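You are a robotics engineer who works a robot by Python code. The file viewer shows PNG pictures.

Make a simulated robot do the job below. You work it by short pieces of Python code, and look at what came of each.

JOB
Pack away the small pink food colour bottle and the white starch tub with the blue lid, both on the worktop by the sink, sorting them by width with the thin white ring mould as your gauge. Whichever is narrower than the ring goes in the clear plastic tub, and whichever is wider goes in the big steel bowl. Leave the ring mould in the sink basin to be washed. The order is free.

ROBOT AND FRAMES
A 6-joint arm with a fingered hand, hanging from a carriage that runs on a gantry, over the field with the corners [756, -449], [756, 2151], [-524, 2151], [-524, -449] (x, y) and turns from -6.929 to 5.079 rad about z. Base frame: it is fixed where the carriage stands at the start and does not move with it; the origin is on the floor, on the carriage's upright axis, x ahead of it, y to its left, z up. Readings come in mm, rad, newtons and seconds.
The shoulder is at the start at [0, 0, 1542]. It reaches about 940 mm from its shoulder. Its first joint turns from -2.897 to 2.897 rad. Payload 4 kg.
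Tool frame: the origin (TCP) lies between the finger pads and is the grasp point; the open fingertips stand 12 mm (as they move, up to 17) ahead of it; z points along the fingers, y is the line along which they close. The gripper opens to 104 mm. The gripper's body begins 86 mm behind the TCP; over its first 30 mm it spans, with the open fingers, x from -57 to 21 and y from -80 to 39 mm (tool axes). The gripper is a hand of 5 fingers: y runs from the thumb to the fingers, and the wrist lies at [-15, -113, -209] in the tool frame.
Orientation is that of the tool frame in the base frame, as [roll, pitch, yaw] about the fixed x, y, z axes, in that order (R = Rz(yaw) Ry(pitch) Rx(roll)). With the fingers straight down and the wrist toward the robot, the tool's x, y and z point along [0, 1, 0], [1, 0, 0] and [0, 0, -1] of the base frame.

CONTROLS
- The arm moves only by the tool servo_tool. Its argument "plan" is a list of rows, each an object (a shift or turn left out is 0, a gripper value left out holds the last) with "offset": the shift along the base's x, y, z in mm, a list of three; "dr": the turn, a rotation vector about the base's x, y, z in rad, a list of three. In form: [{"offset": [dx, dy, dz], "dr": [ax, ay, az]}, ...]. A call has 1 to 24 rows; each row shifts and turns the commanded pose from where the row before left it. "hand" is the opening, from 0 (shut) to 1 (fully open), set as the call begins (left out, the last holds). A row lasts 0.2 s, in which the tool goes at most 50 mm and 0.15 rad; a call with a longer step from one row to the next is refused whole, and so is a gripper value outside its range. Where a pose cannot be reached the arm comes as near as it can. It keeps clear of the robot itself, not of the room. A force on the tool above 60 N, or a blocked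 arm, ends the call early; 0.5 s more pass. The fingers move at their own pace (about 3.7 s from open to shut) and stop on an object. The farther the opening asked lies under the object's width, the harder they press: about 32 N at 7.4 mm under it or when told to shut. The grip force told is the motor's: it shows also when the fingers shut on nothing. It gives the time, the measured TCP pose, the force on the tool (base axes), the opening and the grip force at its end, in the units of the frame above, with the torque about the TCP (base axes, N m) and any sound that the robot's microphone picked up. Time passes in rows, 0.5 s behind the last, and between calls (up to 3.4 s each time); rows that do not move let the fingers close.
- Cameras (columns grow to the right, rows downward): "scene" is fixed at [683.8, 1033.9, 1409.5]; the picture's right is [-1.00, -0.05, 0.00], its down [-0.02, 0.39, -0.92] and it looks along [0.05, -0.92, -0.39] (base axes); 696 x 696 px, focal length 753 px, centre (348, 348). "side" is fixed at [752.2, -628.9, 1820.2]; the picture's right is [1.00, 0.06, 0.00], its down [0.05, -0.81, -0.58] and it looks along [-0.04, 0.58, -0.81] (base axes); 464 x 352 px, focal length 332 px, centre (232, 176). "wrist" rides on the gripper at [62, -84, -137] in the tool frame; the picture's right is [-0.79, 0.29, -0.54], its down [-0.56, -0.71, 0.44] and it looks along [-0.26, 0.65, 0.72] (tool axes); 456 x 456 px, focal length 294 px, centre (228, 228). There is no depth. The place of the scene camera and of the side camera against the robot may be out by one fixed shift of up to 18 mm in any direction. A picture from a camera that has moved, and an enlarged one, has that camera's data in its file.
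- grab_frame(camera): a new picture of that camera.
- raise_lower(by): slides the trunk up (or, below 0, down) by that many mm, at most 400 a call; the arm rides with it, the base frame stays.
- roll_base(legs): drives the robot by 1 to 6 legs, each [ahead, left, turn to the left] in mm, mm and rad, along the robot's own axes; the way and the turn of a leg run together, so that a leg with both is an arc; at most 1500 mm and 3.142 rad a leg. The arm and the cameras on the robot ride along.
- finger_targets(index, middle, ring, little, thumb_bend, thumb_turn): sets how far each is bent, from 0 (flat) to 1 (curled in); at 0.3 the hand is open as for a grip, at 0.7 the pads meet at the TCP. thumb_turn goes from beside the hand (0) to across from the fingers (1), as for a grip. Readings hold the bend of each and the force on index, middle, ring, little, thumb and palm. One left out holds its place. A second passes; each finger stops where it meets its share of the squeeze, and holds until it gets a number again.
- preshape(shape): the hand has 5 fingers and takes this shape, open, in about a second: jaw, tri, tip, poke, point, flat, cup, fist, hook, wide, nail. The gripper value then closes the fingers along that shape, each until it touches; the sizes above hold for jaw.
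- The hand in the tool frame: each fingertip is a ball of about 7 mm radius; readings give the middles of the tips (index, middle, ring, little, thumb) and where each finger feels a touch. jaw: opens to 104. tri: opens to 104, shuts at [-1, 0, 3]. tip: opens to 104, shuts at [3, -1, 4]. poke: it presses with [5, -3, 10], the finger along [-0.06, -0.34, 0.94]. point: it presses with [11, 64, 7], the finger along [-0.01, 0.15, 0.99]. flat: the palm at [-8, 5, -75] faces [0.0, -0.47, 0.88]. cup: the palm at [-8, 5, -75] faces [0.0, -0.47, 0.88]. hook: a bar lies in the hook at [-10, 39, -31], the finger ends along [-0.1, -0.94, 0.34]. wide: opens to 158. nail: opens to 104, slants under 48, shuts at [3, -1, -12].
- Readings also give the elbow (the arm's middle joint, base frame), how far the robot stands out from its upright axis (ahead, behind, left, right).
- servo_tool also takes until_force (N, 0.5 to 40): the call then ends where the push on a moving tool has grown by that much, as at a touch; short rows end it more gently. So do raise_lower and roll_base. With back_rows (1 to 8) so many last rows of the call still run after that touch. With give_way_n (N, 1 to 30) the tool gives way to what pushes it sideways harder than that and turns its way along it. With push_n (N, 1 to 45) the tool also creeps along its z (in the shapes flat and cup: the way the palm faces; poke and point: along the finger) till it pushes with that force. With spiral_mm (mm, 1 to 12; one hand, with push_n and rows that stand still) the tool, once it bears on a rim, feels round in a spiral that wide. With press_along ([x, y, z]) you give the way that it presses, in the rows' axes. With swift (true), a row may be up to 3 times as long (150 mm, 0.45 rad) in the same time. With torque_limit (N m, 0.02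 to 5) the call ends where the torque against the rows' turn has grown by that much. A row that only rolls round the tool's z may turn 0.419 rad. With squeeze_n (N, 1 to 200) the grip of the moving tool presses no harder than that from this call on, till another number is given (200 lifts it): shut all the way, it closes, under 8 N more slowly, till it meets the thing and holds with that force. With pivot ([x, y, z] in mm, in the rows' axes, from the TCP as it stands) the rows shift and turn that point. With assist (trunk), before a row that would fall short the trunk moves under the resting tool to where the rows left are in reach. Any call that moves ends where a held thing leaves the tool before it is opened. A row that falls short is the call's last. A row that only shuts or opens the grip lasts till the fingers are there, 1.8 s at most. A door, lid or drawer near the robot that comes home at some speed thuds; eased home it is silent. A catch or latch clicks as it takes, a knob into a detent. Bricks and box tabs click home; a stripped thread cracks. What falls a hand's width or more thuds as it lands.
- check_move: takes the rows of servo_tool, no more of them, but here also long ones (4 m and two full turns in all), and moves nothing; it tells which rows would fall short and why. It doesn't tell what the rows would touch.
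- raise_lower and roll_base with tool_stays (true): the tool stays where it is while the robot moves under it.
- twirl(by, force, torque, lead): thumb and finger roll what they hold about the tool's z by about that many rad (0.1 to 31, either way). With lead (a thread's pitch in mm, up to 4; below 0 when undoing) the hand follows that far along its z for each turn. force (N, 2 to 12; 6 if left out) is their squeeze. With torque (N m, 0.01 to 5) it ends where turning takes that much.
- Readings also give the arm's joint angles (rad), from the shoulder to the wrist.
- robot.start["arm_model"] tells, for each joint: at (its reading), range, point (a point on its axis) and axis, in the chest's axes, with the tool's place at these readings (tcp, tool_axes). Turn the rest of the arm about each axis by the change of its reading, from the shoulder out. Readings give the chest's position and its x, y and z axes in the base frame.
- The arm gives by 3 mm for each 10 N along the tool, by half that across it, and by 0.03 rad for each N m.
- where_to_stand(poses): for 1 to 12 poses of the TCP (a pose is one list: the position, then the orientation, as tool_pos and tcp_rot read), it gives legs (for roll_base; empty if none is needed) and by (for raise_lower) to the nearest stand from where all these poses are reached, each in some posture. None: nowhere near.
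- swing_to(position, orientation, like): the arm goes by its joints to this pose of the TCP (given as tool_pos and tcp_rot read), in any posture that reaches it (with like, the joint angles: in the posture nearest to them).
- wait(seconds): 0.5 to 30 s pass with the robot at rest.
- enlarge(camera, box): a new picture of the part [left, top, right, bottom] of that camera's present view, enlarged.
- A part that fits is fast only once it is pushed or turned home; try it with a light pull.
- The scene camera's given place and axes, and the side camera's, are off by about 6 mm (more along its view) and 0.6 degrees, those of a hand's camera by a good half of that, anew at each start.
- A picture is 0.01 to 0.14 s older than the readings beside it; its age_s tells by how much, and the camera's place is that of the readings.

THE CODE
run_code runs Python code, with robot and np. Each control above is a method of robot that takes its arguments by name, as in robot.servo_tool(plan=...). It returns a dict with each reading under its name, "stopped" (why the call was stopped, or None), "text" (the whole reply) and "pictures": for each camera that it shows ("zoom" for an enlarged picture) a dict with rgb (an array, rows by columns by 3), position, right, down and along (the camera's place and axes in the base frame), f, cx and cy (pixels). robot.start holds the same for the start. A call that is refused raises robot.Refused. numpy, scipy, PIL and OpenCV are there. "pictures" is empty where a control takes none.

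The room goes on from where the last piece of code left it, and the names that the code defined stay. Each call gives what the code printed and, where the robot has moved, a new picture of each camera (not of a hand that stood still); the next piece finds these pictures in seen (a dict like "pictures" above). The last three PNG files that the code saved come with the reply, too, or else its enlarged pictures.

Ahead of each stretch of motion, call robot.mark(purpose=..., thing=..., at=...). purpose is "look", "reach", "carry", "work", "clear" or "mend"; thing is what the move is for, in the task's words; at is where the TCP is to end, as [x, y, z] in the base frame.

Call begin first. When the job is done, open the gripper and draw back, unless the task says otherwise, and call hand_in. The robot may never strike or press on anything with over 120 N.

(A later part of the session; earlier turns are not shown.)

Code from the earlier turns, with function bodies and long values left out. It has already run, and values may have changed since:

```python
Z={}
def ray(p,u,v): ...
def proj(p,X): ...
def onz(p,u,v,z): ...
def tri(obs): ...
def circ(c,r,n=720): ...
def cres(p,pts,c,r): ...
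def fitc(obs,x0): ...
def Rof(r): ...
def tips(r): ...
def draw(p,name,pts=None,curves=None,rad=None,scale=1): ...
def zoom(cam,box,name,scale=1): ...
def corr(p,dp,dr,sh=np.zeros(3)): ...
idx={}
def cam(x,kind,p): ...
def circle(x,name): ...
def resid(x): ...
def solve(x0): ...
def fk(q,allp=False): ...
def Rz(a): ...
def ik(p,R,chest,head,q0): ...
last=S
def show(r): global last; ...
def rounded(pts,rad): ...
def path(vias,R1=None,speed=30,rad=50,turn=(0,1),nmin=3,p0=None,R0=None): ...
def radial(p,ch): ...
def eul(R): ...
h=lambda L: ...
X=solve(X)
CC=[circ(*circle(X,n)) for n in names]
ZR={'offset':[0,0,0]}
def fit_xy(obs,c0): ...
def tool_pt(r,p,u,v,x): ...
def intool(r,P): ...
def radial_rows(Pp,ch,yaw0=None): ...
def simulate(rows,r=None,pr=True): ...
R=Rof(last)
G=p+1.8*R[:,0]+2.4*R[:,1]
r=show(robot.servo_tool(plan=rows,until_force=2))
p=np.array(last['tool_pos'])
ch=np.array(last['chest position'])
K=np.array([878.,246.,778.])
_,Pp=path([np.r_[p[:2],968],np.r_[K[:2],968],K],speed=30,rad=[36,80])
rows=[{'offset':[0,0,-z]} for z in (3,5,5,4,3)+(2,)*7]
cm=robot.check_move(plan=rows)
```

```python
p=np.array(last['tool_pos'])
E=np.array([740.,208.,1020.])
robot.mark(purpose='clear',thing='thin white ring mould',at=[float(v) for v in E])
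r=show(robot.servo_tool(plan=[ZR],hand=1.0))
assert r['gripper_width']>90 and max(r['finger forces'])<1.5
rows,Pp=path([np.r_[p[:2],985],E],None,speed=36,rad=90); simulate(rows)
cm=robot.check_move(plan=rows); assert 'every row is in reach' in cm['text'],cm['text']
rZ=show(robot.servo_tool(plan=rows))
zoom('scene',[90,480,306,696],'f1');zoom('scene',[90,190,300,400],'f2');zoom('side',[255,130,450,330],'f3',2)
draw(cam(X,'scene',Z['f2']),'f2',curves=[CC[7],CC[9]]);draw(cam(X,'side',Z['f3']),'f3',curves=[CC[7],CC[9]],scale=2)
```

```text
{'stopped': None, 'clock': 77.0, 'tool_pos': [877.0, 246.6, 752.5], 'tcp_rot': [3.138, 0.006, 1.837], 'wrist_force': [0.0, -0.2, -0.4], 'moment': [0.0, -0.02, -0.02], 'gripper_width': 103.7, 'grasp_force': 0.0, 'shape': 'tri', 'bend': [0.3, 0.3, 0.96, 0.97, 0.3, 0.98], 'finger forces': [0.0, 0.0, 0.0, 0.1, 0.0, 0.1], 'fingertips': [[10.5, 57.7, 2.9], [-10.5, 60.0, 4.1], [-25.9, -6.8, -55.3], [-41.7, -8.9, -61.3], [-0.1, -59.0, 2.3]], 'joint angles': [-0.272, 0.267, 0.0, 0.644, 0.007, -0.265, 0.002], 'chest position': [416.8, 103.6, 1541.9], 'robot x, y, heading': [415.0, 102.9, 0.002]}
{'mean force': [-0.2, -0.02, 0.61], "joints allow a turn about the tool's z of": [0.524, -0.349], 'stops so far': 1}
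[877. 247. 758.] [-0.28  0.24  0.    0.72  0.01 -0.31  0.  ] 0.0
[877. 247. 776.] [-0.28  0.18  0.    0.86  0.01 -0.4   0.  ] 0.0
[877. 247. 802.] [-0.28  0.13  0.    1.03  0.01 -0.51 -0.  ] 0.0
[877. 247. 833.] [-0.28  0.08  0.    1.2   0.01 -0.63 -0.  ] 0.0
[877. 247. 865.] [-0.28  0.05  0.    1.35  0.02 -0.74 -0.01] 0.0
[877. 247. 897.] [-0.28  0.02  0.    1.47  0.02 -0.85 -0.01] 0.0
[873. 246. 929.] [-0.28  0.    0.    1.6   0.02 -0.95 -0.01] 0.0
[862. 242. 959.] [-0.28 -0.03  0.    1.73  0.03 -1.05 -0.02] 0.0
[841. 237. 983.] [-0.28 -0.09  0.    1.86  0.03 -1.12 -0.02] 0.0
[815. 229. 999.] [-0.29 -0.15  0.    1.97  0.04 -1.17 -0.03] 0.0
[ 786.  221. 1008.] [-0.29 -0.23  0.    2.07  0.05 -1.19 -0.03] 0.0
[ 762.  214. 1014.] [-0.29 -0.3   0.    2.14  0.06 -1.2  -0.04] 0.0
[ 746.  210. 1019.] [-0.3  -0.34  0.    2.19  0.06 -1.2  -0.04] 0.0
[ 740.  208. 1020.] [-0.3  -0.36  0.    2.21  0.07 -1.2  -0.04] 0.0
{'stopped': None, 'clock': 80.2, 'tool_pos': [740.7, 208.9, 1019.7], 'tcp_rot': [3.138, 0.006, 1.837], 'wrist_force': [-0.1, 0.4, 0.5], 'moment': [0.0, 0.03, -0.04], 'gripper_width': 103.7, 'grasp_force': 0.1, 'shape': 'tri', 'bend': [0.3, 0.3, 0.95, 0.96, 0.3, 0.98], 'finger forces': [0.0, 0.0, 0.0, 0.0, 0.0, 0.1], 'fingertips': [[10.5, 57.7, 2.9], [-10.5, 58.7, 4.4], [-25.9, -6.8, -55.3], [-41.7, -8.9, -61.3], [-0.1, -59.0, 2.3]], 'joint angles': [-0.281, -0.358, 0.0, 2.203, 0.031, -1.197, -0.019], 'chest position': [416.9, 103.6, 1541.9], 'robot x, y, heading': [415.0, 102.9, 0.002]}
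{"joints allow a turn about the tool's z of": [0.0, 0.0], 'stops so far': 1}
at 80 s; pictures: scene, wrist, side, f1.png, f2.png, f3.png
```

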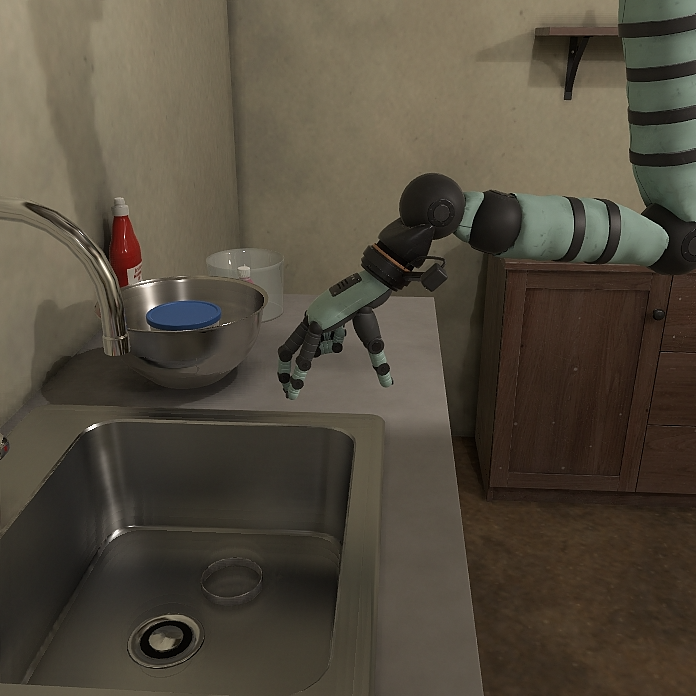

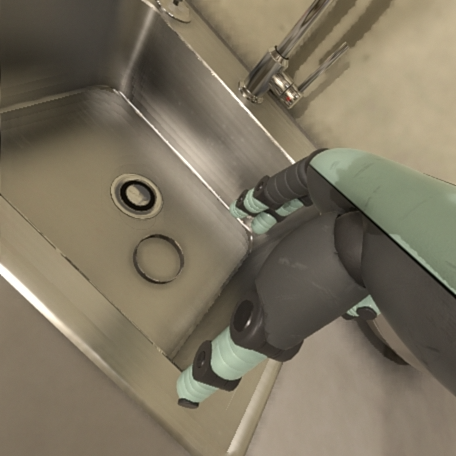

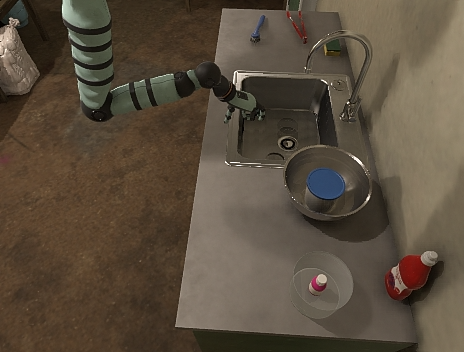

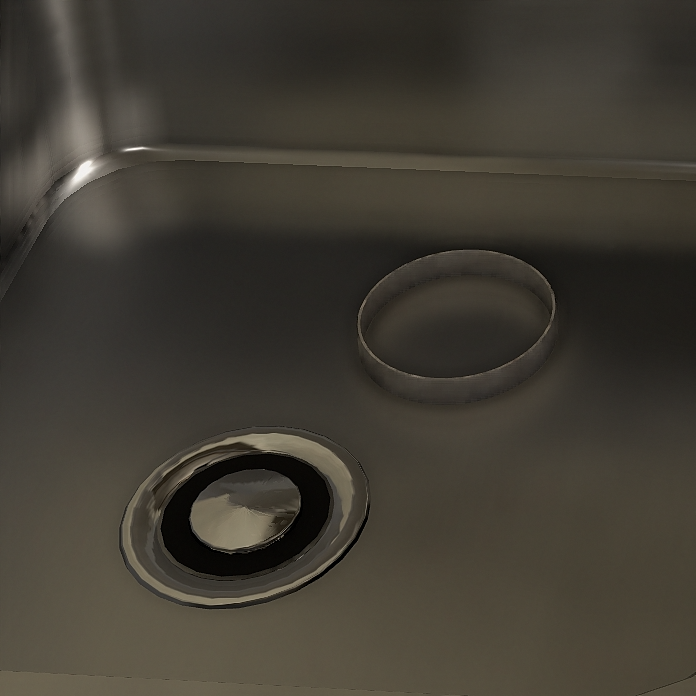

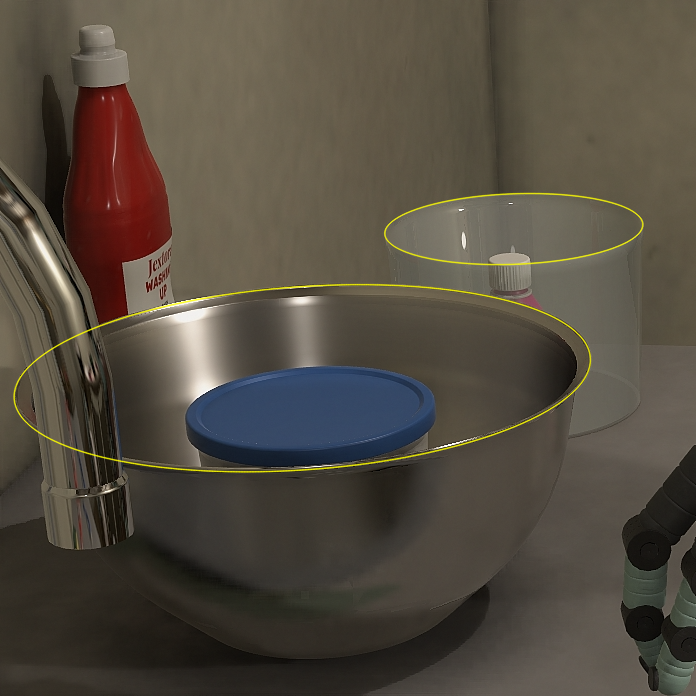

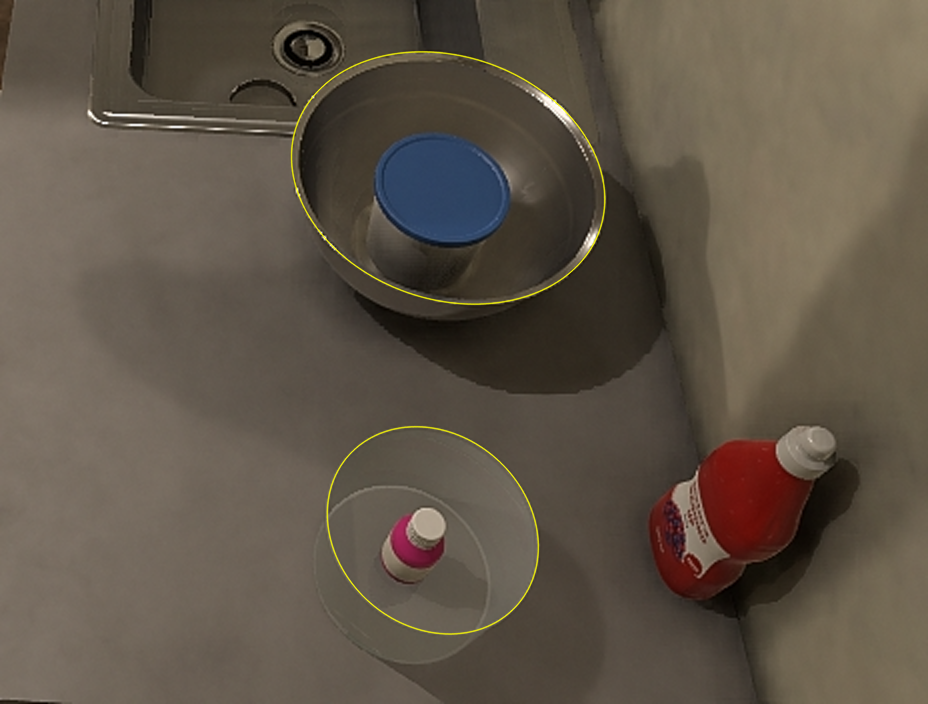

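Request:
hand_in()

```text
Handed in.
```

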